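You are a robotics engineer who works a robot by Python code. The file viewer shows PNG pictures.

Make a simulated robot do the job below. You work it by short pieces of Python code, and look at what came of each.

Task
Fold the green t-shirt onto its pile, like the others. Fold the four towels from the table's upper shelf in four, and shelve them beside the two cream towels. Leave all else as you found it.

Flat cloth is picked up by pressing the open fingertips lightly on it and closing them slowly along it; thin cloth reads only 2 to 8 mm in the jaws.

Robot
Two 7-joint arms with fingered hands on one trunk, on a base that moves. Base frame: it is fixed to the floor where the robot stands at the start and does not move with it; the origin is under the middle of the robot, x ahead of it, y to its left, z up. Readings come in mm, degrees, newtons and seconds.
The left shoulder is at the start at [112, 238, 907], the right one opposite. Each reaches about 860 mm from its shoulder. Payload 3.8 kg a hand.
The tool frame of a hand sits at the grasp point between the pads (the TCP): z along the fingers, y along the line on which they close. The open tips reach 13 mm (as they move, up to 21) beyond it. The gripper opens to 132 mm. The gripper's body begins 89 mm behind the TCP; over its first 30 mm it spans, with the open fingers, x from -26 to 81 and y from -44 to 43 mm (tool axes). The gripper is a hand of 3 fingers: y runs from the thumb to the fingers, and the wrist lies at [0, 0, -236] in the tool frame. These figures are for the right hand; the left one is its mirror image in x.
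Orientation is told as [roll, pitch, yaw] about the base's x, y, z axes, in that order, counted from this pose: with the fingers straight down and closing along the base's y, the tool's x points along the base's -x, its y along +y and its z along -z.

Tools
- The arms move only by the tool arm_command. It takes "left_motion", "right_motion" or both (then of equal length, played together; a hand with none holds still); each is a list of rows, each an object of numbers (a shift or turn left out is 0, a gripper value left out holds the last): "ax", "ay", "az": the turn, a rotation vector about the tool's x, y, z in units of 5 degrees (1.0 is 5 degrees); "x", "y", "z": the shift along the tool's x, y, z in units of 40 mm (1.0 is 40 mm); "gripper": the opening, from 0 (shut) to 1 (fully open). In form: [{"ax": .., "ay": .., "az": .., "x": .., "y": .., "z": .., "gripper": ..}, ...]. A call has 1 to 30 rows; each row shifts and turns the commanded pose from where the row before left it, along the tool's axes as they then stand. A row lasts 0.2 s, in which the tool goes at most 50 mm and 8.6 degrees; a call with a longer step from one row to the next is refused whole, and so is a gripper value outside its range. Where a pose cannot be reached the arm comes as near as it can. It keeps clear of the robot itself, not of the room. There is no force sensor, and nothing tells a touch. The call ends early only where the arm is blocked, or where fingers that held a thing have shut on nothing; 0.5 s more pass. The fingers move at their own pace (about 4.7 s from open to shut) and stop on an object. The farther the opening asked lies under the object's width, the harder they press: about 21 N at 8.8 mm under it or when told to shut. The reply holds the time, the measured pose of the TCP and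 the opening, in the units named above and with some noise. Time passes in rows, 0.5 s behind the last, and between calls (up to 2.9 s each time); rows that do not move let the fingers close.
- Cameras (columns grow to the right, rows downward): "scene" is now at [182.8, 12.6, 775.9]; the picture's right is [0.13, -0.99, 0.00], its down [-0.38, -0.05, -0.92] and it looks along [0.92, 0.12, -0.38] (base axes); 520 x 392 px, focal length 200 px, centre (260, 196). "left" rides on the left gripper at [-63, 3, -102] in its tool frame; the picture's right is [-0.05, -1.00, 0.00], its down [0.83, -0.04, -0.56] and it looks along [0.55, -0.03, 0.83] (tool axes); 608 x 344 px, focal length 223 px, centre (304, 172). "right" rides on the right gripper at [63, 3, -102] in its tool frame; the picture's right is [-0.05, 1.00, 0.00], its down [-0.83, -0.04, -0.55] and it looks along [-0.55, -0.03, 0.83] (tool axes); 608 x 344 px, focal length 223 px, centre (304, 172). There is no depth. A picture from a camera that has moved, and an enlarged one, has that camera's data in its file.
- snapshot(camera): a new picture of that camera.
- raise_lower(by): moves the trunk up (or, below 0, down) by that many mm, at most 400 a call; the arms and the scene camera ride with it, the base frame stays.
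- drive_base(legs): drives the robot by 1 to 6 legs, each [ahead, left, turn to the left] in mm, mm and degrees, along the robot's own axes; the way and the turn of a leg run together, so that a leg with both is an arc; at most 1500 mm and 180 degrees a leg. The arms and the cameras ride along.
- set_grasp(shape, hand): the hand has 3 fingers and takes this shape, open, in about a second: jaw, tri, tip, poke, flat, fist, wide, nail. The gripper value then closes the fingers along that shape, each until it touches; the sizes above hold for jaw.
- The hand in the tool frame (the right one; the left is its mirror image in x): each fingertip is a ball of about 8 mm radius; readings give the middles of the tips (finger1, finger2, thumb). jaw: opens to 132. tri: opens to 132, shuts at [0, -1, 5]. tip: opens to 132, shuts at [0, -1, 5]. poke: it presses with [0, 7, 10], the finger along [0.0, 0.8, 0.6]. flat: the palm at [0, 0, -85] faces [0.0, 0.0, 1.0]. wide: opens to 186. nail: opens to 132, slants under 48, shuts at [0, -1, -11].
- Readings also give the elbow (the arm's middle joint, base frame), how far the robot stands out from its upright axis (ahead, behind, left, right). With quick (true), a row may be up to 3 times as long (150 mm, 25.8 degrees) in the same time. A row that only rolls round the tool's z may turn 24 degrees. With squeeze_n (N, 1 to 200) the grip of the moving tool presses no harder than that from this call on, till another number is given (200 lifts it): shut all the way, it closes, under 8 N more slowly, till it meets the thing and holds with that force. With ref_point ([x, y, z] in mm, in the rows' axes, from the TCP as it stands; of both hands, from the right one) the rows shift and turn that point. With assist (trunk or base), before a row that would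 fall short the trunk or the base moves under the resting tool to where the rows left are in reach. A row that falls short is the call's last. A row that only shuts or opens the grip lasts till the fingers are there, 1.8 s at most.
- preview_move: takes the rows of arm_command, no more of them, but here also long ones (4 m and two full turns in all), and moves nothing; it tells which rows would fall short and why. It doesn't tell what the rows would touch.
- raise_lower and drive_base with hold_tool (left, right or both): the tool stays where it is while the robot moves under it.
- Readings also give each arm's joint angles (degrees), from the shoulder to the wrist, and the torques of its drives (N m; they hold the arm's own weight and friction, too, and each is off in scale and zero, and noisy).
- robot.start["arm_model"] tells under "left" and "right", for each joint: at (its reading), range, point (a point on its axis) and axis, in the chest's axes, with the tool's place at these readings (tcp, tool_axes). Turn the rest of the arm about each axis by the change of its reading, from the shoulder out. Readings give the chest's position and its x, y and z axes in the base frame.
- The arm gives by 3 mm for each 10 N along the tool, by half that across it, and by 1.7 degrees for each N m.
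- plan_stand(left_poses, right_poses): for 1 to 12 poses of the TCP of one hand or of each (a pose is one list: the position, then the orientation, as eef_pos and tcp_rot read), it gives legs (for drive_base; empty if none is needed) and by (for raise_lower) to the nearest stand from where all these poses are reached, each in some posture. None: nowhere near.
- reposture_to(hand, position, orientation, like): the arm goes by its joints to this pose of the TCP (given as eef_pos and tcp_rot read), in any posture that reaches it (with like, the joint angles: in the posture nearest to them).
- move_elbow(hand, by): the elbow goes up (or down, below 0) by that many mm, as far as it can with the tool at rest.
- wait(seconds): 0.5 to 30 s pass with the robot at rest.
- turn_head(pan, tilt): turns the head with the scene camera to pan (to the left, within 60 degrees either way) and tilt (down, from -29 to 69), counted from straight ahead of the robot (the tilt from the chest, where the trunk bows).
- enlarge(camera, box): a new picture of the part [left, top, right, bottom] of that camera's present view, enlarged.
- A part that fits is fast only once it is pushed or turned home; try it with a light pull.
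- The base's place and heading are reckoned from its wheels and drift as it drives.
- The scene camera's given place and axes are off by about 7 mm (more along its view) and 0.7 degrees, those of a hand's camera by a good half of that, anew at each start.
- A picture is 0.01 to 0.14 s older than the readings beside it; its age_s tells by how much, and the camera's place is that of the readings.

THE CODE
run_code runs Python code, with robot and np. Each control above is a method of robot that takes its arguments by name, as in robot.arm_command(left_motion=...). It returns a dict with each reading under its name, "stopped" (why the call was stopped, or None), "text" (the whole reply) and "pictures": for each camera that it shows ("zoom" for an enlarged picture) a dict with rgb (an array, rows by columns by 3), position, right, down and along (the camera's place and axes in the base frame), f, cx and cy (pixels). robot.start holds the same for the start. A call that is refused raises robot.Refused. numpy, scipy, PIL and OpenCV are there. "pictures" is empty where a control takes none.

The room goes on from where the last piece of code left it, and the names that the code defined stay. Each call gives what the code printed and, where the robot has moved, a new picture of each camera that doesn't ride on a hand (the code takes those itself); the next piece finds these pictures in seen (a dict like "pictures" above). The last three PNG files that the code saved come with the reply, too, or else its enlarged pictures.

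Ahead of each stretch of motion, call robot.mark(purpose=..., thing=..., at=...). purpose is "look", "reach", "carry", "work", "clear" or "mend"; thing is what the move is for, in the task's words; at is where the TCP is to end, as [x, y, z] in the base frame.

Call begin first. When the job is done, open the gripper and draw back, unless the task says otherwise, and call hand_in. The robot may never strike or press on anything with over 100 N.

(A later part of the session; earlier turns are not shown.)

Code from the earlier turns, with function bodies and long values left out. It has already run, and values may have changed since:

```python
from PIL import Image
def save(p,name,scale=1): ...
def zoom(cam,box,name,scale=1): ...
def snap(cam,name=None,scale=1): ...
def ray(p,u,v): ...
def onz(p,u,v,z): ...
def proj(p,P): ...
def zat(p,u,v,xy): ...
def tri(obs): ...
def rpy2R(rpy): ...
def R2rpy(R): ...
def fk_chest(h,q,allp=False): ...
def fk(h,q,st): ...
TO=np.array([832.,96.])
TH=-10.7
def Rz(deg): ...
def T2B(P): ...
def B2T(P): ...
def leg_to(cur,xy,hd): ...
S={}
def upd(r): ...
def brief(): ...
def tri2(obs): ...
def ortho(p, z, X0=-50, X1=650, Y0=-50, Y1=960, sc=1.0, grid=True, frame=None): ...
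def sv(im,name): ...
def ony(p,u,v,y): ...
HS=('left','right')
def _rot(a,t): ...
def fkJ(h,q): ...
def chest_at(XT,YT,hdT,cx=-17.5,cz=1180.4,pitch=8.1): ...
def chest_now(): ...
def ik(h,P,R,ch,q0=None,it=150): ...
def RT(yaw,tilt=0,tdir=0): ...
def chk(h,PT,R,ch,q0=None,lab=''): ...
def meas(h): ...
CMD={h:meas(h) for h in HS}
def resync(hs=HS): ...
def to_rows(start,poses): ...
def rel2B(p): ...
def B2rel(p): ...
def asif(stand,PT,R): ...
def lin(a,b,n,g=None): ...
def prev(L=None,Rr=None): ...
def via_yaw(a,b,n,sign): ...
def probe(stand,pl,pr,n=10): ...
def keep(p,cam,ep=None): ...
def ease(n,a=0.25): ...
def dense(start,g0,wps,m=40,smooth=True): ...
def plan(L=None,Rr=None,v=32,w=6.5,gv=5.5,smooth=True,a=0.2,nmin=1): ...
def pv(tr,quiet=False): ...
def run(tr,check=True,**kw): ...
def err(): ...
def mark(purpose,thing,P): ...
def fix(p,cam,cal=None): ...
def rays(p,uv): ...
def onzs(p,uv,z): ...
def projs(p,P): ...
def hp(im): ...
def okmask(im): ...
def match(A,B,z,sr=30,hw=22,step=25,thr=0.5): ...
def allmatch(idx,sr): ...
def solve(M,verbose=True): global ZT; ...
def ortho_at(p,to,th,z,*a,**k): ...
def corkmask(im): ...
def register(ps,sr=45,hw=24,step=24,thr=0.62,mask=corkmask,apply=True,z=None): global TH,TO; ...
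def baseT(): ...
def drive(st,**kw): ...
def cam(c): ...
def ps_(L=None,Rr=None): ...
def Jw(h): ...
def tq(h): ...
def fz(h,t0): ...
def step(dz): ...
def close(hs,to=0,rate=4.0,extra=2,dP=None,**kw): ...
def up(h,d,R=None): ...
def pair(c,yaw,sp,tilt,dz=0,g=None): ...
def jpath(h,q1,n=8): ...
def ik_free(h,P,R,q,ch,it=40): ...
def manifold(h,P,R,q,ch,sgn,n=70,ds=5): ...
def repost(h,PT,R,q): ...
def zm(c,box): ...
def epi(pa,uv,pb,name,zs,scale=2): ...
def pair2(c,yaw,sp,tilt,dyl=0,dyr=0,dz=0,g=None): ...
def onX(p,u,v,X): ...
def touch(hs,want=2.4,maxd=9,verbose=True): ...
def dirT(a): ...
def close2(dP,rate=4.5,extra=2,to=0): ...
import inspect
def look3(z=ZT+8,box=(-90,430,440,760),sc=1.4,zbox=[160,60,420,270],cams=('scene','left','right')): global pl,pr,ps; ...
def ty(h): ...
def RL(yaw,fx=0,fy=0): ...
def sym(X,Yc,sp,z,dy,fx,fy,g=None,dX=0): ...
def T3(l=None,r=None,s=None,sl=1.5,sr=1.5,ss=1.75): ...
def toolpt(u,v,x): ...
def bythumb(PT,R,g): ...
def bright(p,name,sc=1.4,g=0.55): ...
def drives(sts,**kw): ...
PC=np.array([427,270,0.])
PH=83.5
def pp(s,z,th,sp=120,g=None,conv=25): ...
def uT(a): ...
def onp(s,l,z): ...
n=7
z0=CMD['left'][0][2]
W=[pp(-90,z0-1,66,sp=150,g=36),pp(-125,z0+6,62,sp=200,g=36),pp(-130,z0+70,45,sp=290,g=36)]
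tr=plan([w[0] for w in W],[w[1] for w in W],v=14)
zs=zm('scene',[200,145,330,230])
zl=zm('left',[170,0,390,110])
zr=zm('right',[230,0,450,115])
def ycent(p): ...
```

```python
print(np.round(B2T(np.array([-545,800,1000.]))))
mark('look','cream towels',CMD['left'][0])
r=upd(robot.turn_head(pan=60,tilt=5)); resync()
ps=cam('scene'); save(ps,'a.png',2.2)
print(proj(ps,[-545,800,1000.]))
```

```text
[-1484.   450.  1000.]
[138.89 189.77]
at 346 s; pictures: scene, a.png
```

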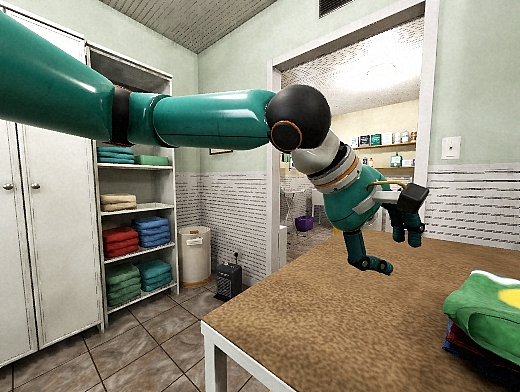

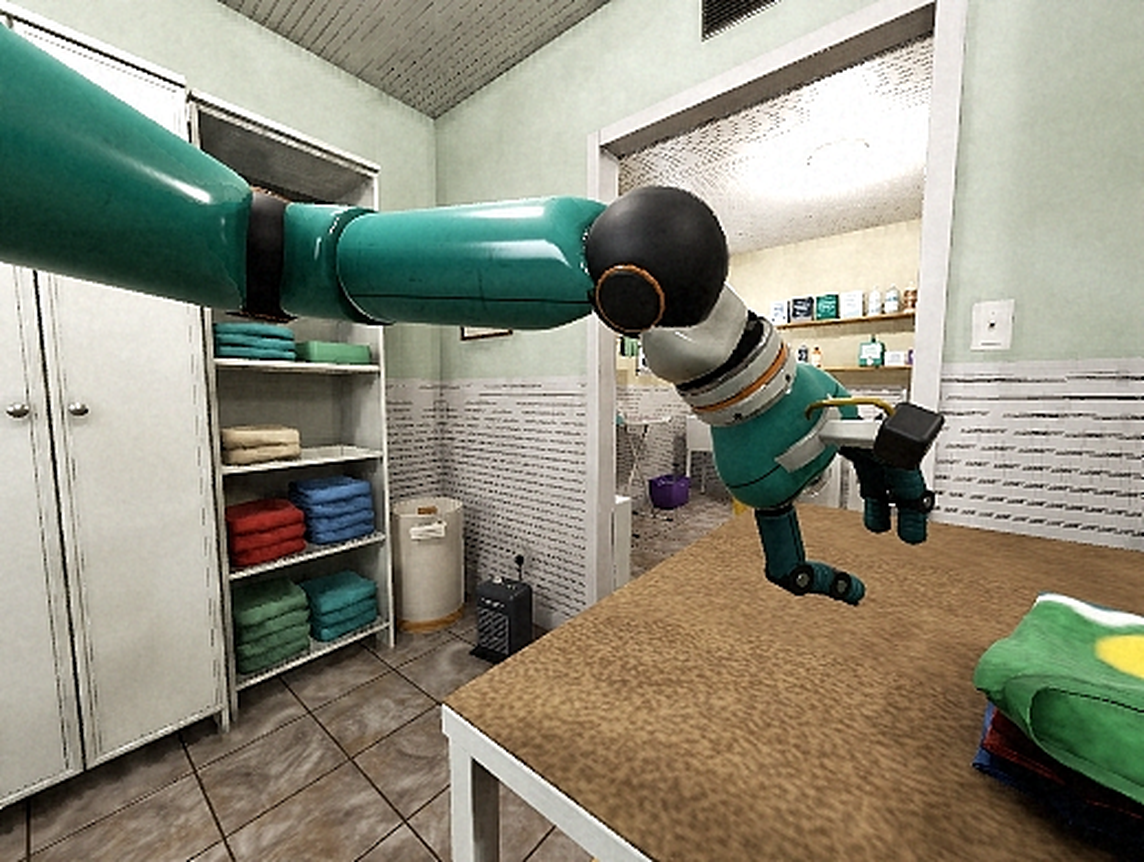

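```python
zs=zm('scene',[92,155,182,225]); save(zs,'a.png',2)
z2=zm('scene',[85,215,200,340]); save(z2,'b.png',2)
PSH=(ps,zs,z2,TO.copy(),TH)
for n,(u,v) in dict(legL=(227/2.2,733/2.2),legR=(392/2.2,647/2.2)).items(): print(n,np.round(B2T(onz(ps,u,v,0))))
```

```text
legL [-1405.   148.     0.]
legR [-1452.   734.     0.]
at 346 s; pictures: a.png, b.png
```

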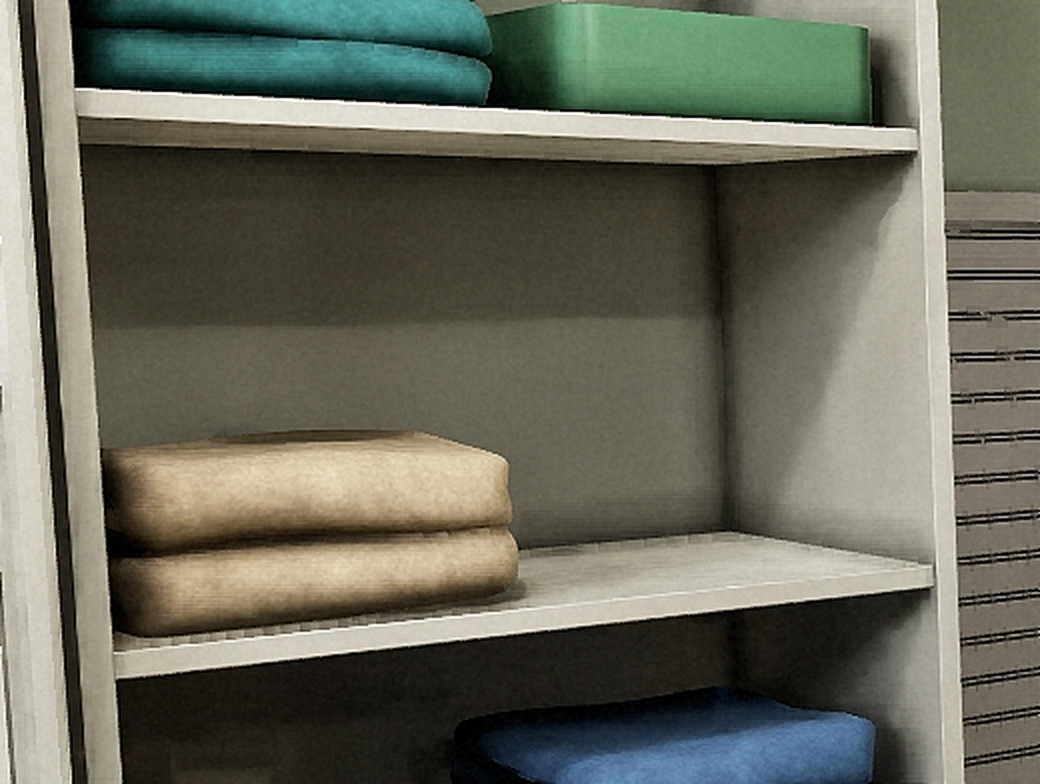

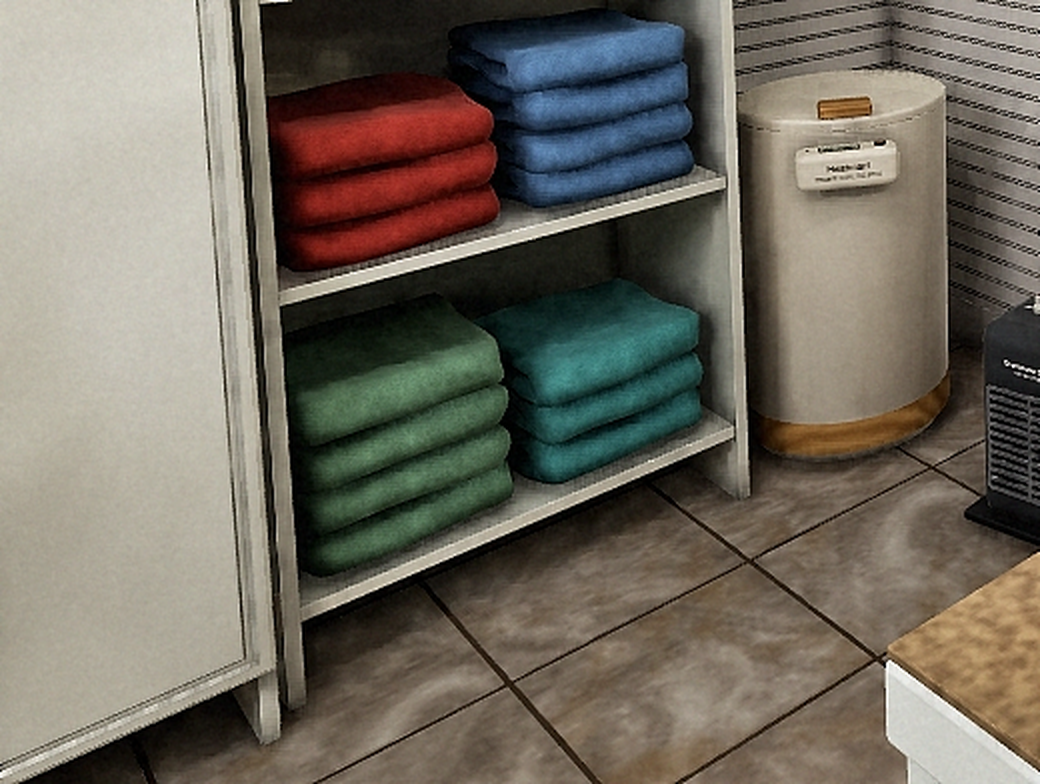

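```python
A=B2T(onz(z2,296/2,708/2,0)); B=B2T(onz(z2,742/2,497/2,0)); print(A,B)
Xs=(A[0]+B[0])/2
for n,(u,v,dx) in dict(boardL=(114,652,0),boardR=(932,566,0),upperL=(79,118,0),upperR=(917,152,0),creamR=(518,580,-25),creamTopR=(508,455,-25),creamL=(135,635,-20)).items(): print(n,np.round(onX(zs,u/2,v/2,Xs+dx)))
zb=onX(zs,932/2,566/2,Xs)[2]; print('back',np.round(B2T(onz(zs,735/2,532/2,zb))))
```

```text
[-1446.91   178.92     0.  ] [-1451.6    730.95     0.  ]
boardL [-1449.   187.   847.]
boardR [-1449.   718.   848.]
upperL [-1449.   187.  1178.]
upperR [-1449.   717.  1180.]
creamR [-1474.   425.   865.]
creamTopR [-1474.   423.   955.]
creamL [-1469.   203.   854.]
back [-1805.   719.   848.]
at 346 s; pictures: none, as the robot has not moved
```

```python
mark('reach','pink towel',T2B([40,170,590]))
r=upd(robot.turn_head(pan=0,tilt=30))
r=drives([(-300,-300,42),(-640,230,0)]); err()
ps=cam('scene'); pl=cam('left'); pr=cam('right')
register([ps,pl,pr]); print(baseT(),TH,TO)
save(ps,'a.png',2)
print(S['trunk travel left (down, up)'],S['chest position'],S['chest axes'])
```

```text
base [-644.82  225.58    1.69] None
left T [-130.1  378.7  986.2] meas-cmd [0. 0. 0.] [0. 0. 0.] w 35.4 q [ 78.  71. -70. 126.  48. -56.  62.]
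right T [-121.2   89.9  985.7] meas-cmd [0. 0. 0.] [0. 0. 0.] w 35.4 q [ 58.  65. -46. 125.  50. -65.  48.]
register n 261 inliers 147 shift [-1.47 -7.72 -0.41] at [170.23 380.68]
[-647.39  223.76    1.28] -9.979292699722537 [839.02  95.74]
[-474.0, 8.0] [233.5, 431.8, 1177.4] [[0.9752, -0.1526, -0.1606], [0.1546, 0.988, 0.0004], [0.1586, -0.0252, 0.987]]
at 359 s; pictures: scene, a.png
```

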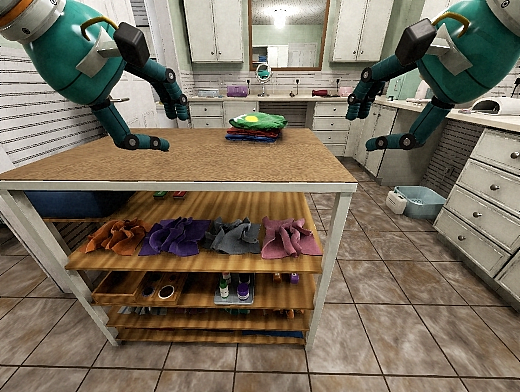

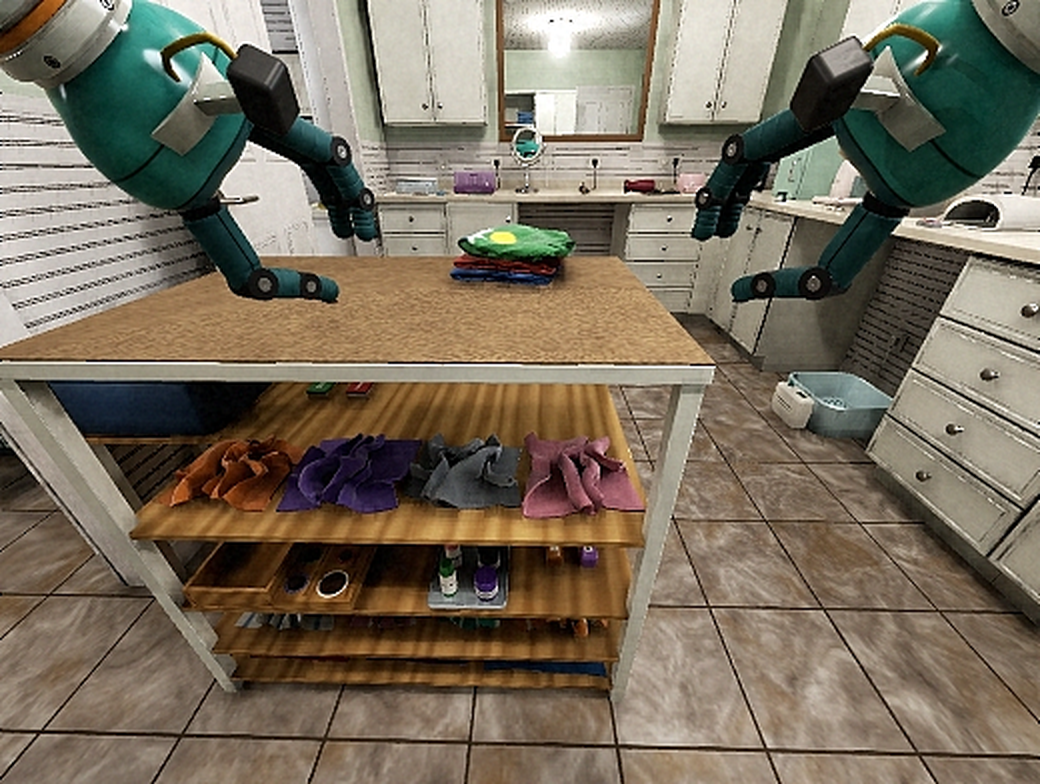

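```python
PA1=zm('scene',[195,200,330,280]); PA2=zm('scene',[75,200,215,280]); PA0=ps; FA=(TO.copy(),TH)
save(PA1,'a.png',2); save(PA2,'b.png',2)
sv(np.hstack([ortho(PA2,545,-30,400,470,930,1.8),ortho(PA1,545,-30,400,20,470,1.8)]),'c.png')
```

```text
at 359 s; pictures: a.png, b.png, c.png
```

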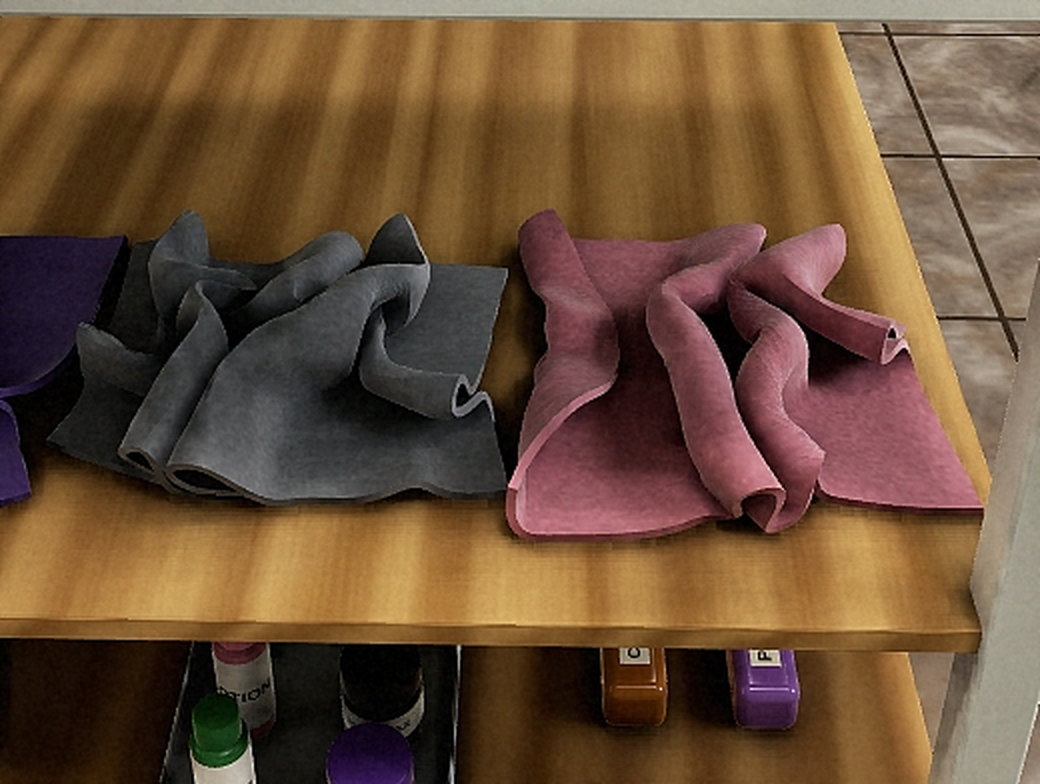

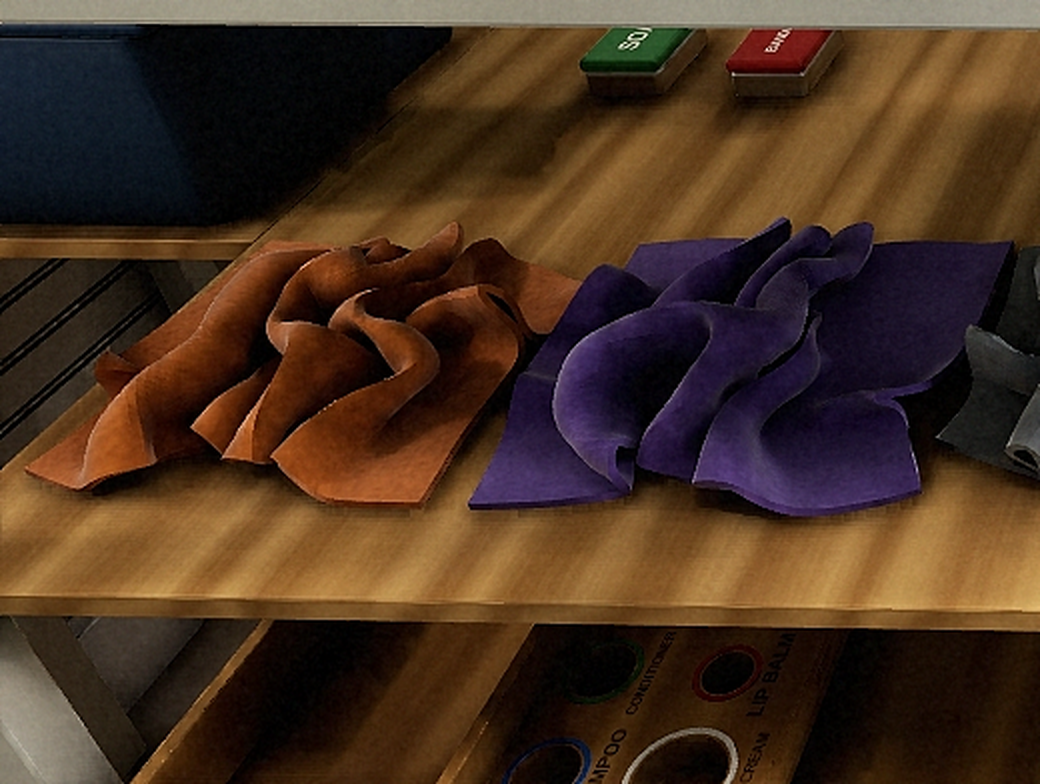

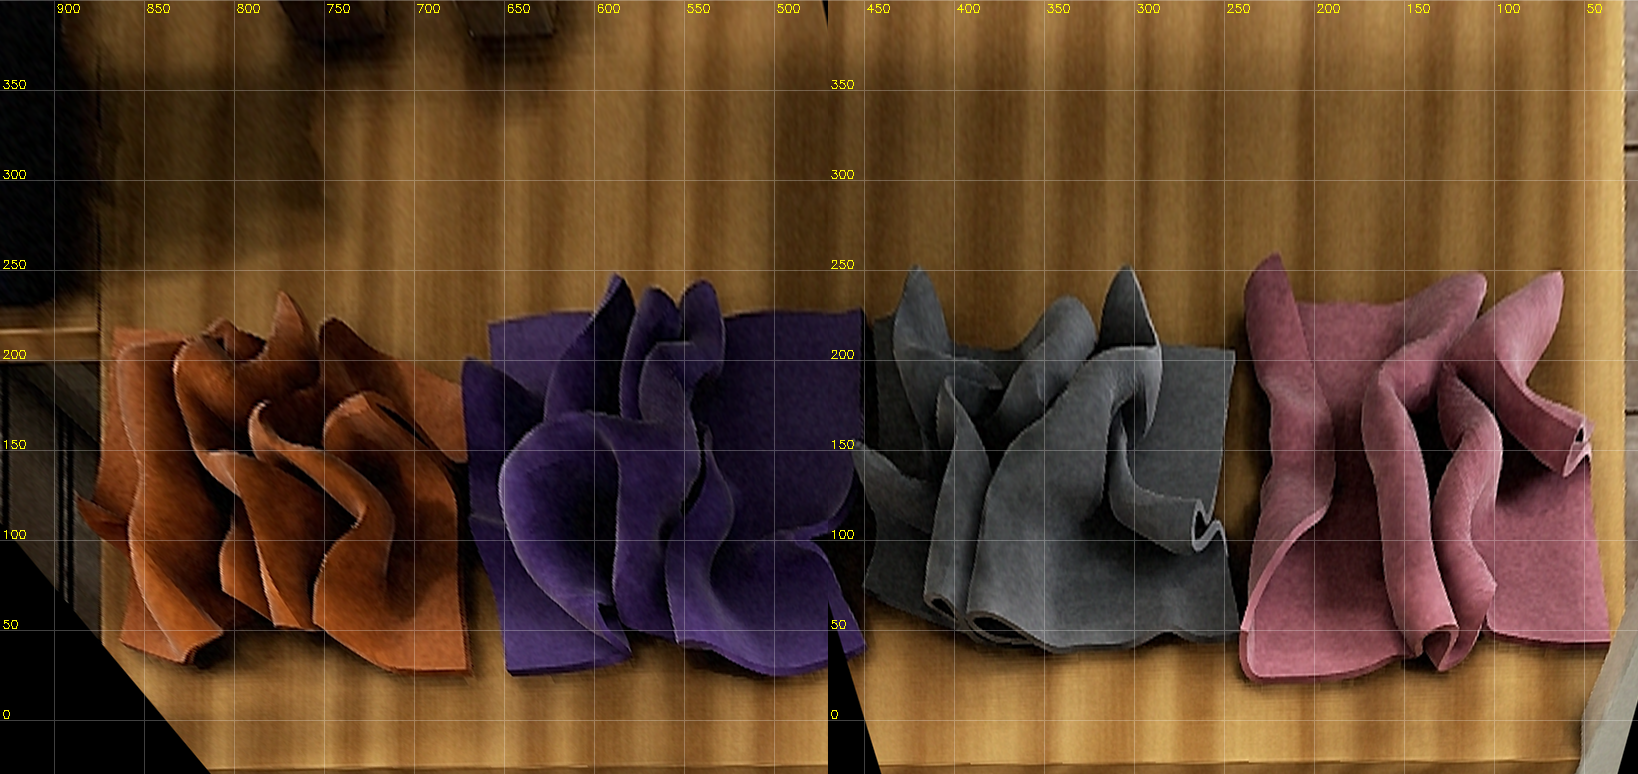

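```python
mark('reach','grey towel',T2B([60,350,570]))
drive((-640,350,0))
r=upd(robot.raise_lower(by=-290)); print(r['stopped'])
r=upd(robot.turn_head(pan=0,tilt=22)); resync(); err()
print(S['trunk travel left (down, up)'],B2T(np.array(S['chest position'])),S['chest axes'])
ps=cam('scene'); pl=cam('left'); pr=cam('right'); print(B2T(ps['position']))
save(ps,'a.png',2)
im=Image.fromarray(np.vstack([pl['rgb'],pr['rgb']]).astype('uint8')); im.resize((im.width*3//2,im.height*3//2),Image.LANCZOS).save('c.png')
```

```text
base [-635.22  350.79   -0.42] None head pan, tilt: [0.1, 30.1]
None
left T [-120.4  487.8  696.1] meas-cmd [0. 0. 0.] [0. 0. 0.] w 35.4 q [ 65.  54. -15. 144.  42. -95.  42.]
right T [-120.3  198.4  696.2] meas-cmd [0. 0. 0.] [0. 0. 0.] w 35.4 q [ 65.  67. -19. 144.  47. -83.  48.]
[-184.0, 298.0] [-556.85  352.6   889.8 ] [[0.7627, -0.1377, -0.6319], [0.1777, 0.9841, 0.0], [0.6218, -0.1123, 0.7751]]
[-453.16  355.99  740.55]
at 366 s; pictures: scene, a.png, c.png
```

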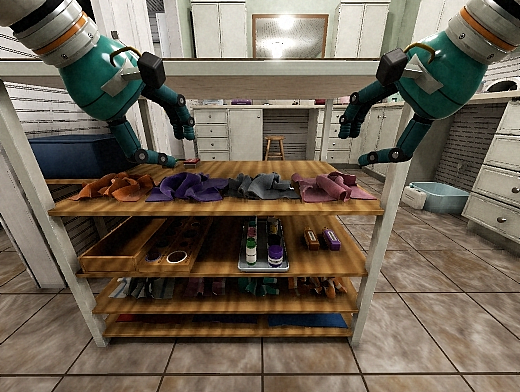

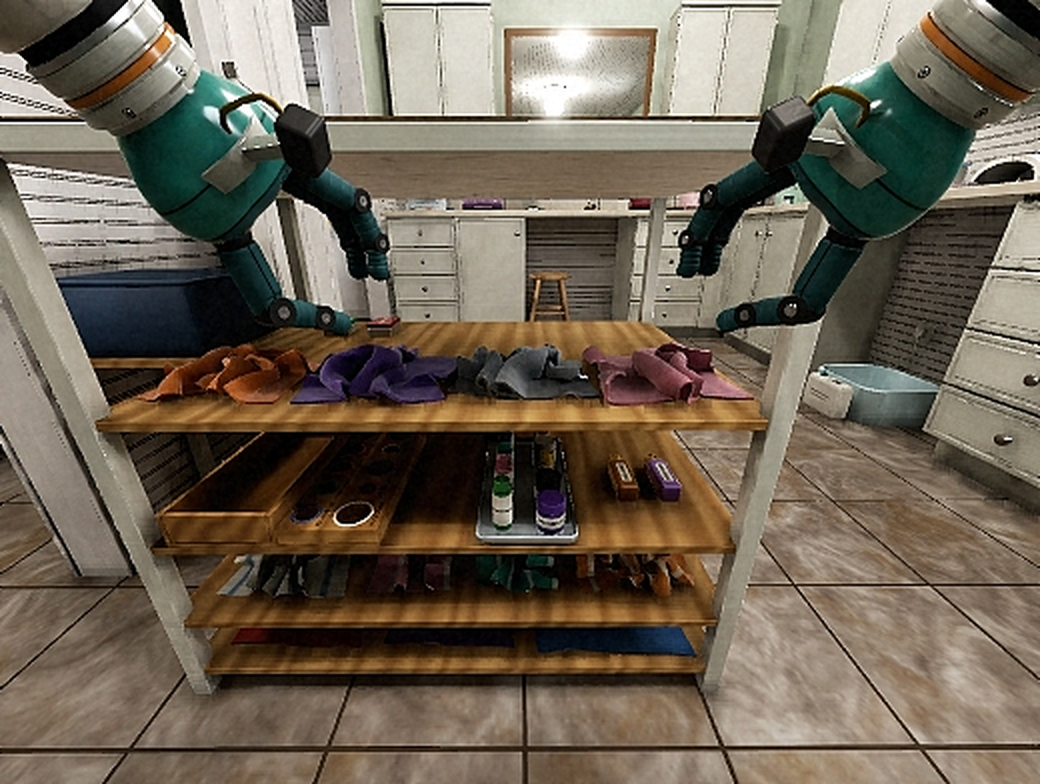

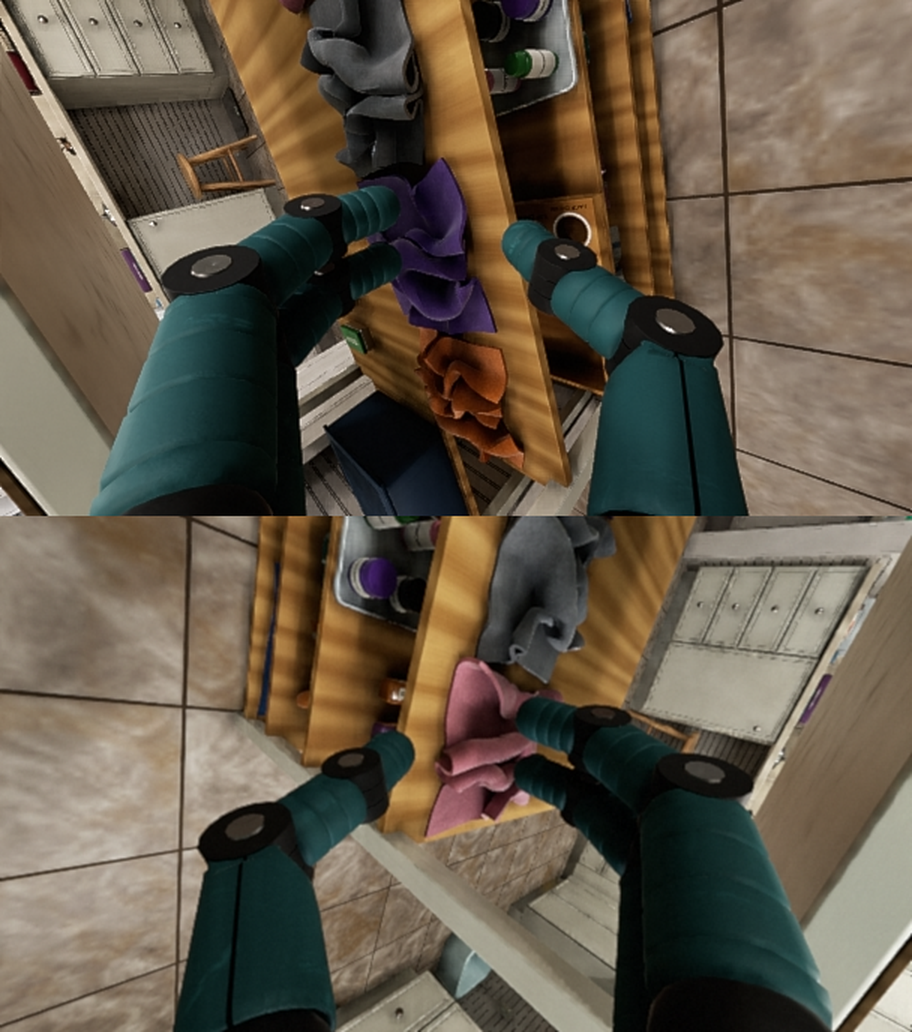

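```python
zs=zm('scene',[205,160,325,225]); zl=zm('left',[190,0,350,130]); zr=zm('right',[260,0,400,130])
bright(zs,'a.png',2,0.75); bright(zl,'b.png',1.6,0.75); bright(zr,'c.png',1.6,0.75)
```

```text
at 366 s; pictures: a.png, b.png, c.png
```

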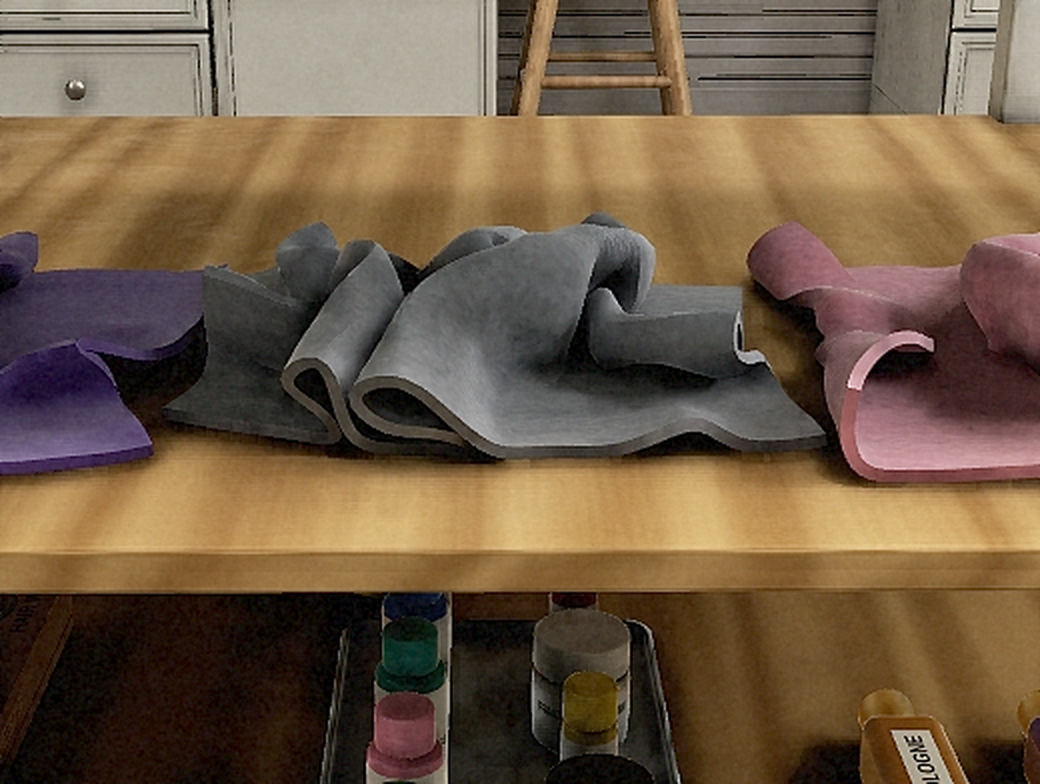

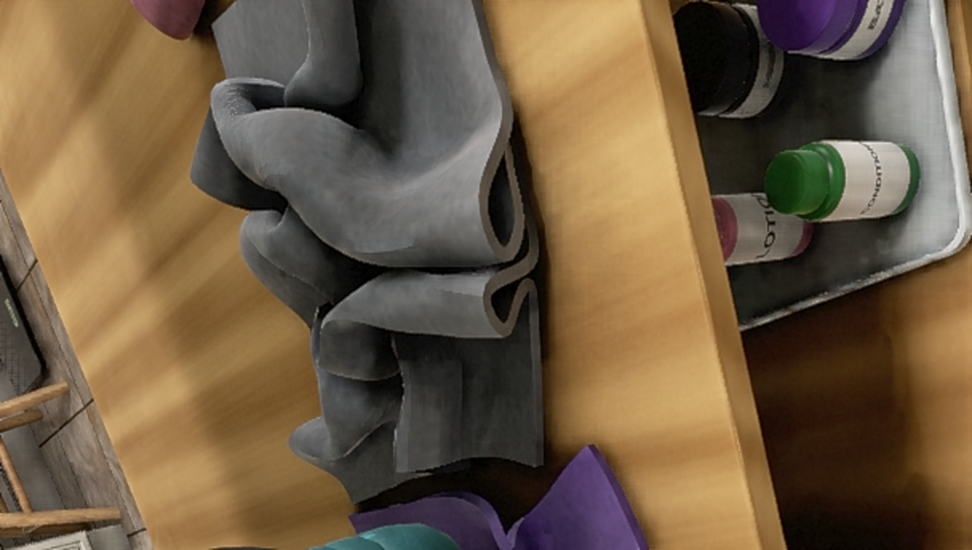

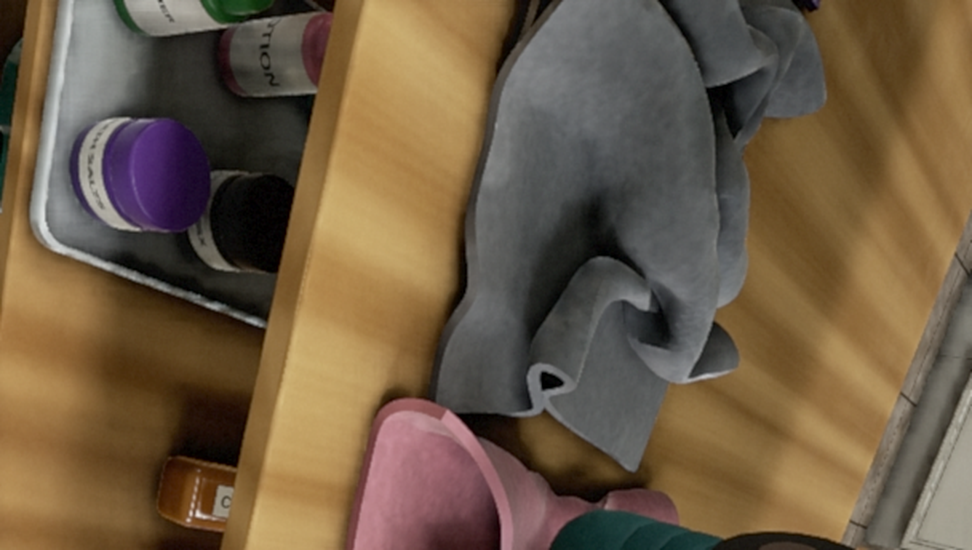

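```python
k=dict(sl=1.6,sr=1.6,ss=2)
print('left corner',T3((536,464),None,(163,406),**k))
print('right corner',T3(None,(437,402),(826,434),**k))
print('far right corner',T3((212,24),(636,470),(741,287),**k))
print('purple corner',T3((590,446),None,(149,443),**k))
print('pleat1',T3((497,335),None,(282,376),**k),'pleat2',T3((505,265),None,(351,395),**k))
def line_hit(pa,a1,a2,pb,b):
    o,d1=ray(pa,*a1); _,d2=ray(pa,*a2); n=np.cross(d1,d2); ob,db=ray(pb,*b)
    return np.round(B2T(ob+db*((o-ob)@n)/(db@n)),1)
for b in [(650,50),(700,290),(750,520)]: print('edge L',line_hit(zs,(10/2,550/2),(1030/2,549/2),zl,(b[0]/1.6,b[1]/1.6)))
for b in [(355,30),(300,290),(250,530)]: print('edge R',line_hit(zs,(10/2,550/2),(1030/2,549/2),zr,(b[0]/1.6,b[1]/1.6)))
print('thick',np.round(onX(zs,260,550/2,-5)),np.round(onX(zs,260,591/2,-5)))
print('table band',np.round(onX(ps,260,120/2,-20)),np.round(onX(ps,260,150/2,-20)))
```

```text
left corner (array([110.7, 463. , 520.3]), [(1.8, 1.7), (2.0, -1.1)])
right corner (array([ 45.3, 249.6, 538.7]), [(-5.0, 3.8), (-4.4, -3.5)])
far right corner (array([223.1, 252.4, 531. ]), [(10.7, -4.3), (4.7, 6.0), (-6.0, -3.4)])
purple corner (array([ 74.4, 461.5, 521.3]), [(1.7, 1.7), (2.0, -1.1)])
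pleat1 (array([ 83.3, 417.2, 542.5]), [(3.5, 3.0), (3.0, -2.3)]) pleat2 (array([ 75.7, 395.2, 537.9]), [(1.6, 1.4), (1.3, -1.0)])
edge L [ 14.7 352.4 511.2]
edge L [ 15.6 421.7 510.5]
edge L [ 14.9 498.2 510.5]
edge R [-10.9 343.6 523.8]
edge R [-10.9 271.4 524.1]
edge R [-10.4 195.5 524.2]
thick [ -5. 343. 521.] [ -5. 342. 508.]
table band [-20. 356. 835.] [-20. 356. 811.]
at 366 s; pictures: none, as the robot has not moved
```

```python
ZS=525.
def RJ(h,th,conv,hd=0):
    d=hd+(-conv if h=='left' else conv); return RT(d-90,th,d)
L=[(T2B([-40,440,640]),RT(-60,48,-18),40),(T2B([55,410,600]),RT(-10,48,-10),42)]
Rr=[(T2B([-105,225,630]),RJ('right',52,20),42),(T2B([-85,245,555]),RJ('right',60,15),46)]
tr=plan(L,Rr,v=22,w=7)
def look2(box,z,zbox,g=0.75,sc=2.4):
    global ps,pl,pr,zs
    ps=cam('scene'); pl=cam('left'); pr=cam('right'); zs=zm('scene',zbox)
    o=np.hstack([ortho(p,z,*box,sc) for p in (zs,pl,pr)]); sv(((o/255.)**g*255).astype('uint8'),'a.png')
    bright(zs,'b.png',1.8,g)
    im=Image.fromarray(((np.vstack([pl['rgb'],pr['rgb']])/255.)**g*255).astype('uint8')); im.resize((im.width*3//2,im.height*3//2),Image.LANCZOS).save('c.png')
if pv(tr):
    run(tr,check=False); err(); look2((-40,240,225,495),ZS+4,[190,120,330,225])
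```

```text
preview 16 rows ok
left T [ 55.2 409.7 599.6] meas-cmd [ 0.2 -0.3 -0.4] [-0.1  0.3  0.1] w 41.8 q [ 69.   9.  -9. 100.  -3. -81. 107.]
right T [-85.  245.  554.4] meas-cmd [ 0.   0.  -0.6] [-0.3  0.3  0.3] w 43.9 q [ 50.  45. -38. 128.  -8. -66.  55.]
at 370 s; pictures: scene, a.png, b.png, c.png
```

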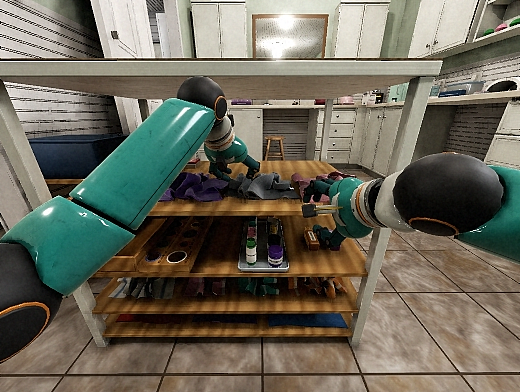

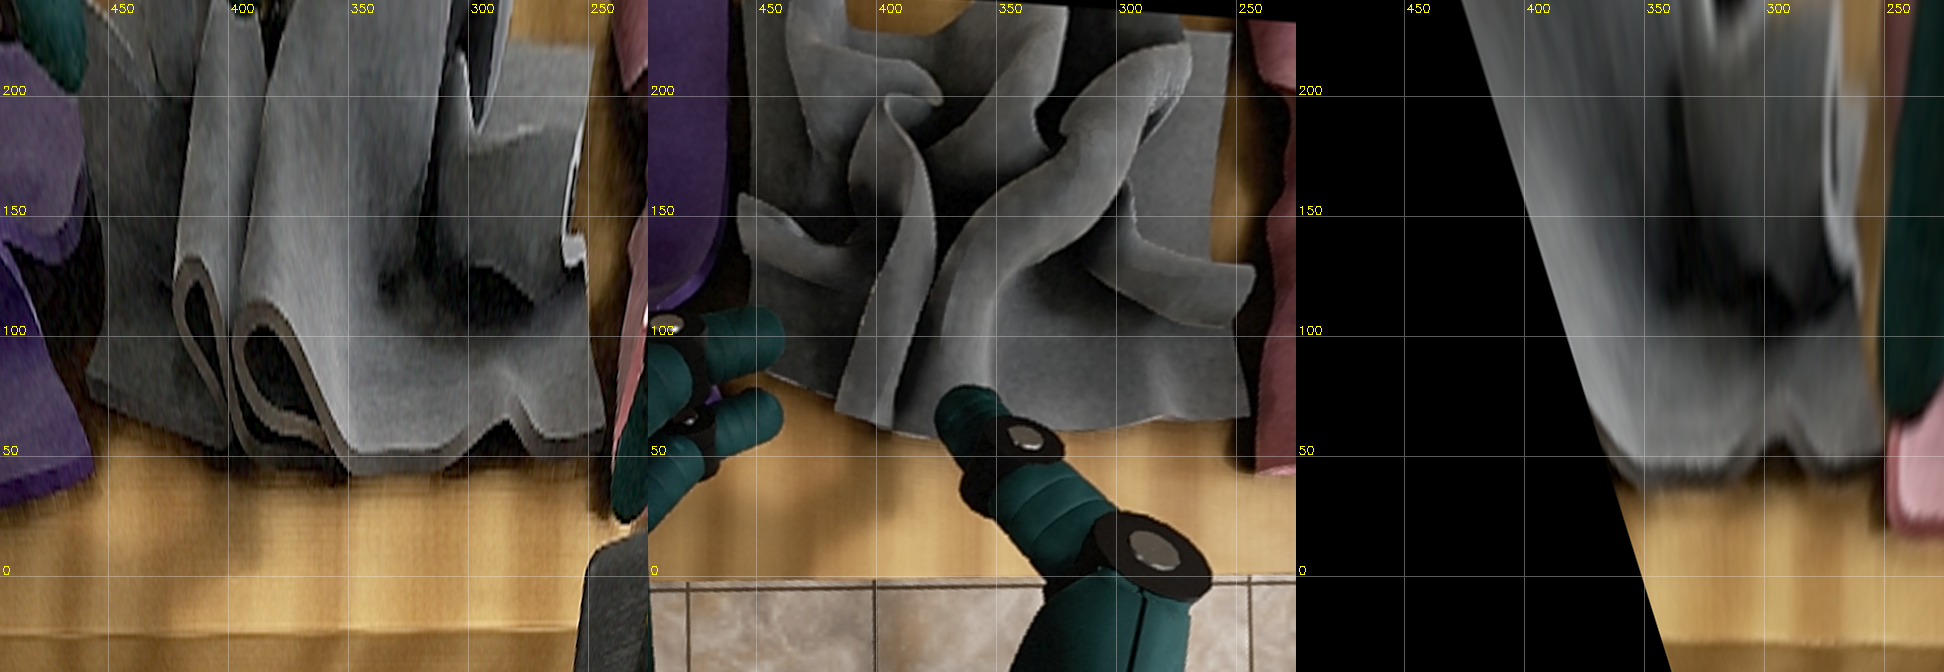

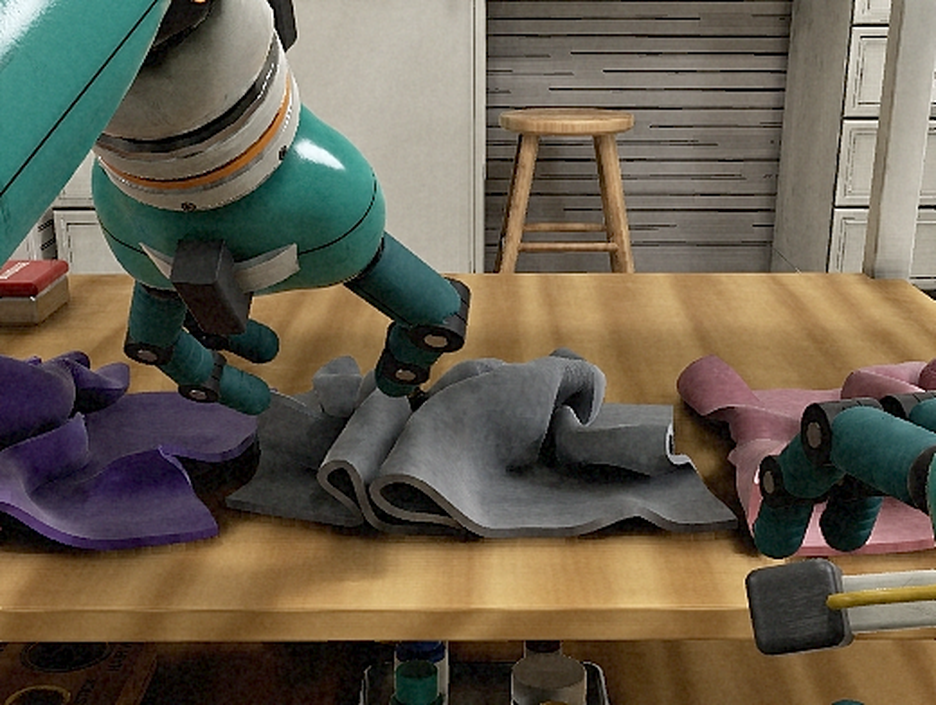

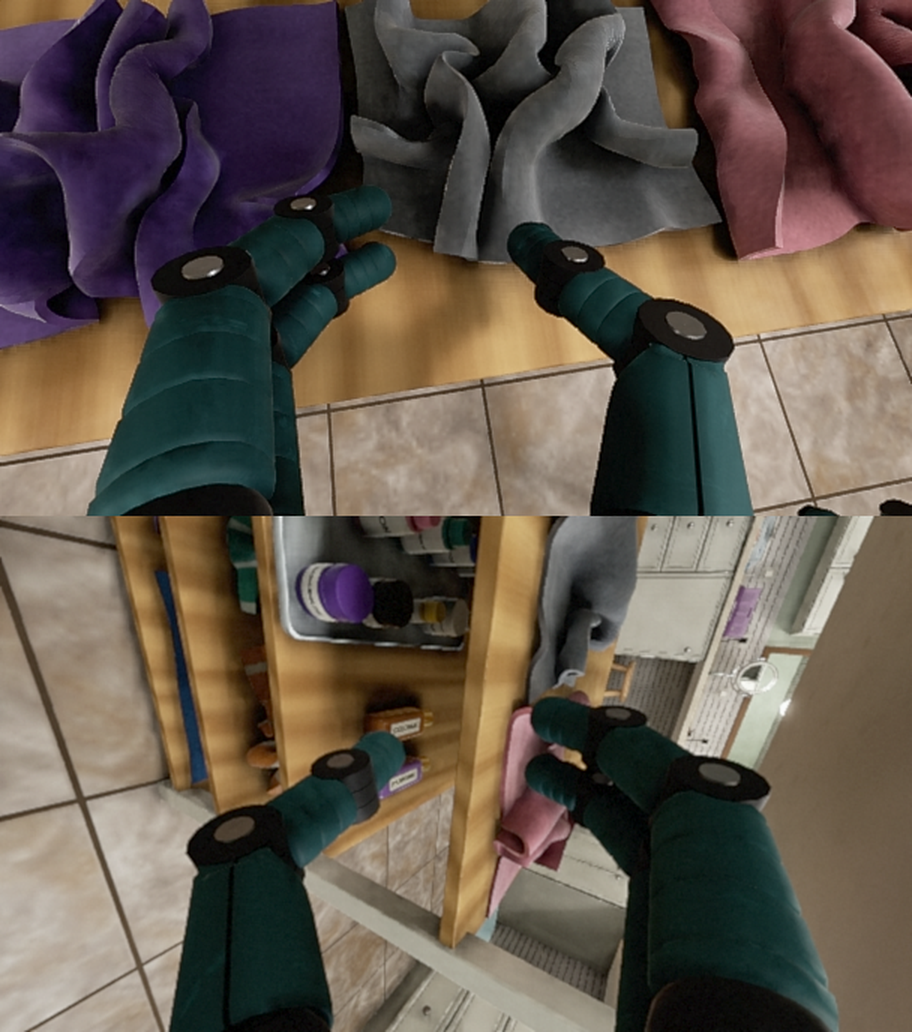

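```python
ZS=518.
Rp=RT(-8,48,-8)
tr=plan([(T2B([80,410,575]),Rp,30),(T2B([90,410,546]),Rp,28)],None,v=12)
run(tr); close(['left'],rate=4.5); err()
mark('carry','grey towel',T2B([-18,408,550]))
r=run(plan([(T2B([80,409,549]),Rp,None),(T2B([-18,407,548]),Rp,None)],None,v=14)); err()
look2((-100,180,225,495),ZS+4,[190,140,330,245])
```

```text
left T [ 90.3 409.9 547.2] meas-cmd [ 0.3 -0.1  1.2] [-0.1 -0.1  0.1] w 9.2 q [ 70.   9.  -9.  87.  -5. -69. 110.]
right T [-85.1 244.9 554.8] meas-cmd [-0.1 -0.1 -0.2] [-0.3  0.3  0.3] w 43.9 q [ 50.  45. -38. 128.  -8. -66.  55.]
left T [-17.5 406.9 548.7] meas-cmd [ 0.5 -0.1  0.7] [-0.2  0.1  0.2] w 8.5 q [ 55.   6. -15. 110. -11. -78. 111.]
right T [-84.9 244.8 554.7] meas-cmd [ 0.1 -0.2 -0.3] [-0.3  0.3  0.3] w 43.9 q [ 50.  45. -38. 128.  -8. -66.  55.]
at 377 s; pictures: scene, a.png, b.png, c.png
```

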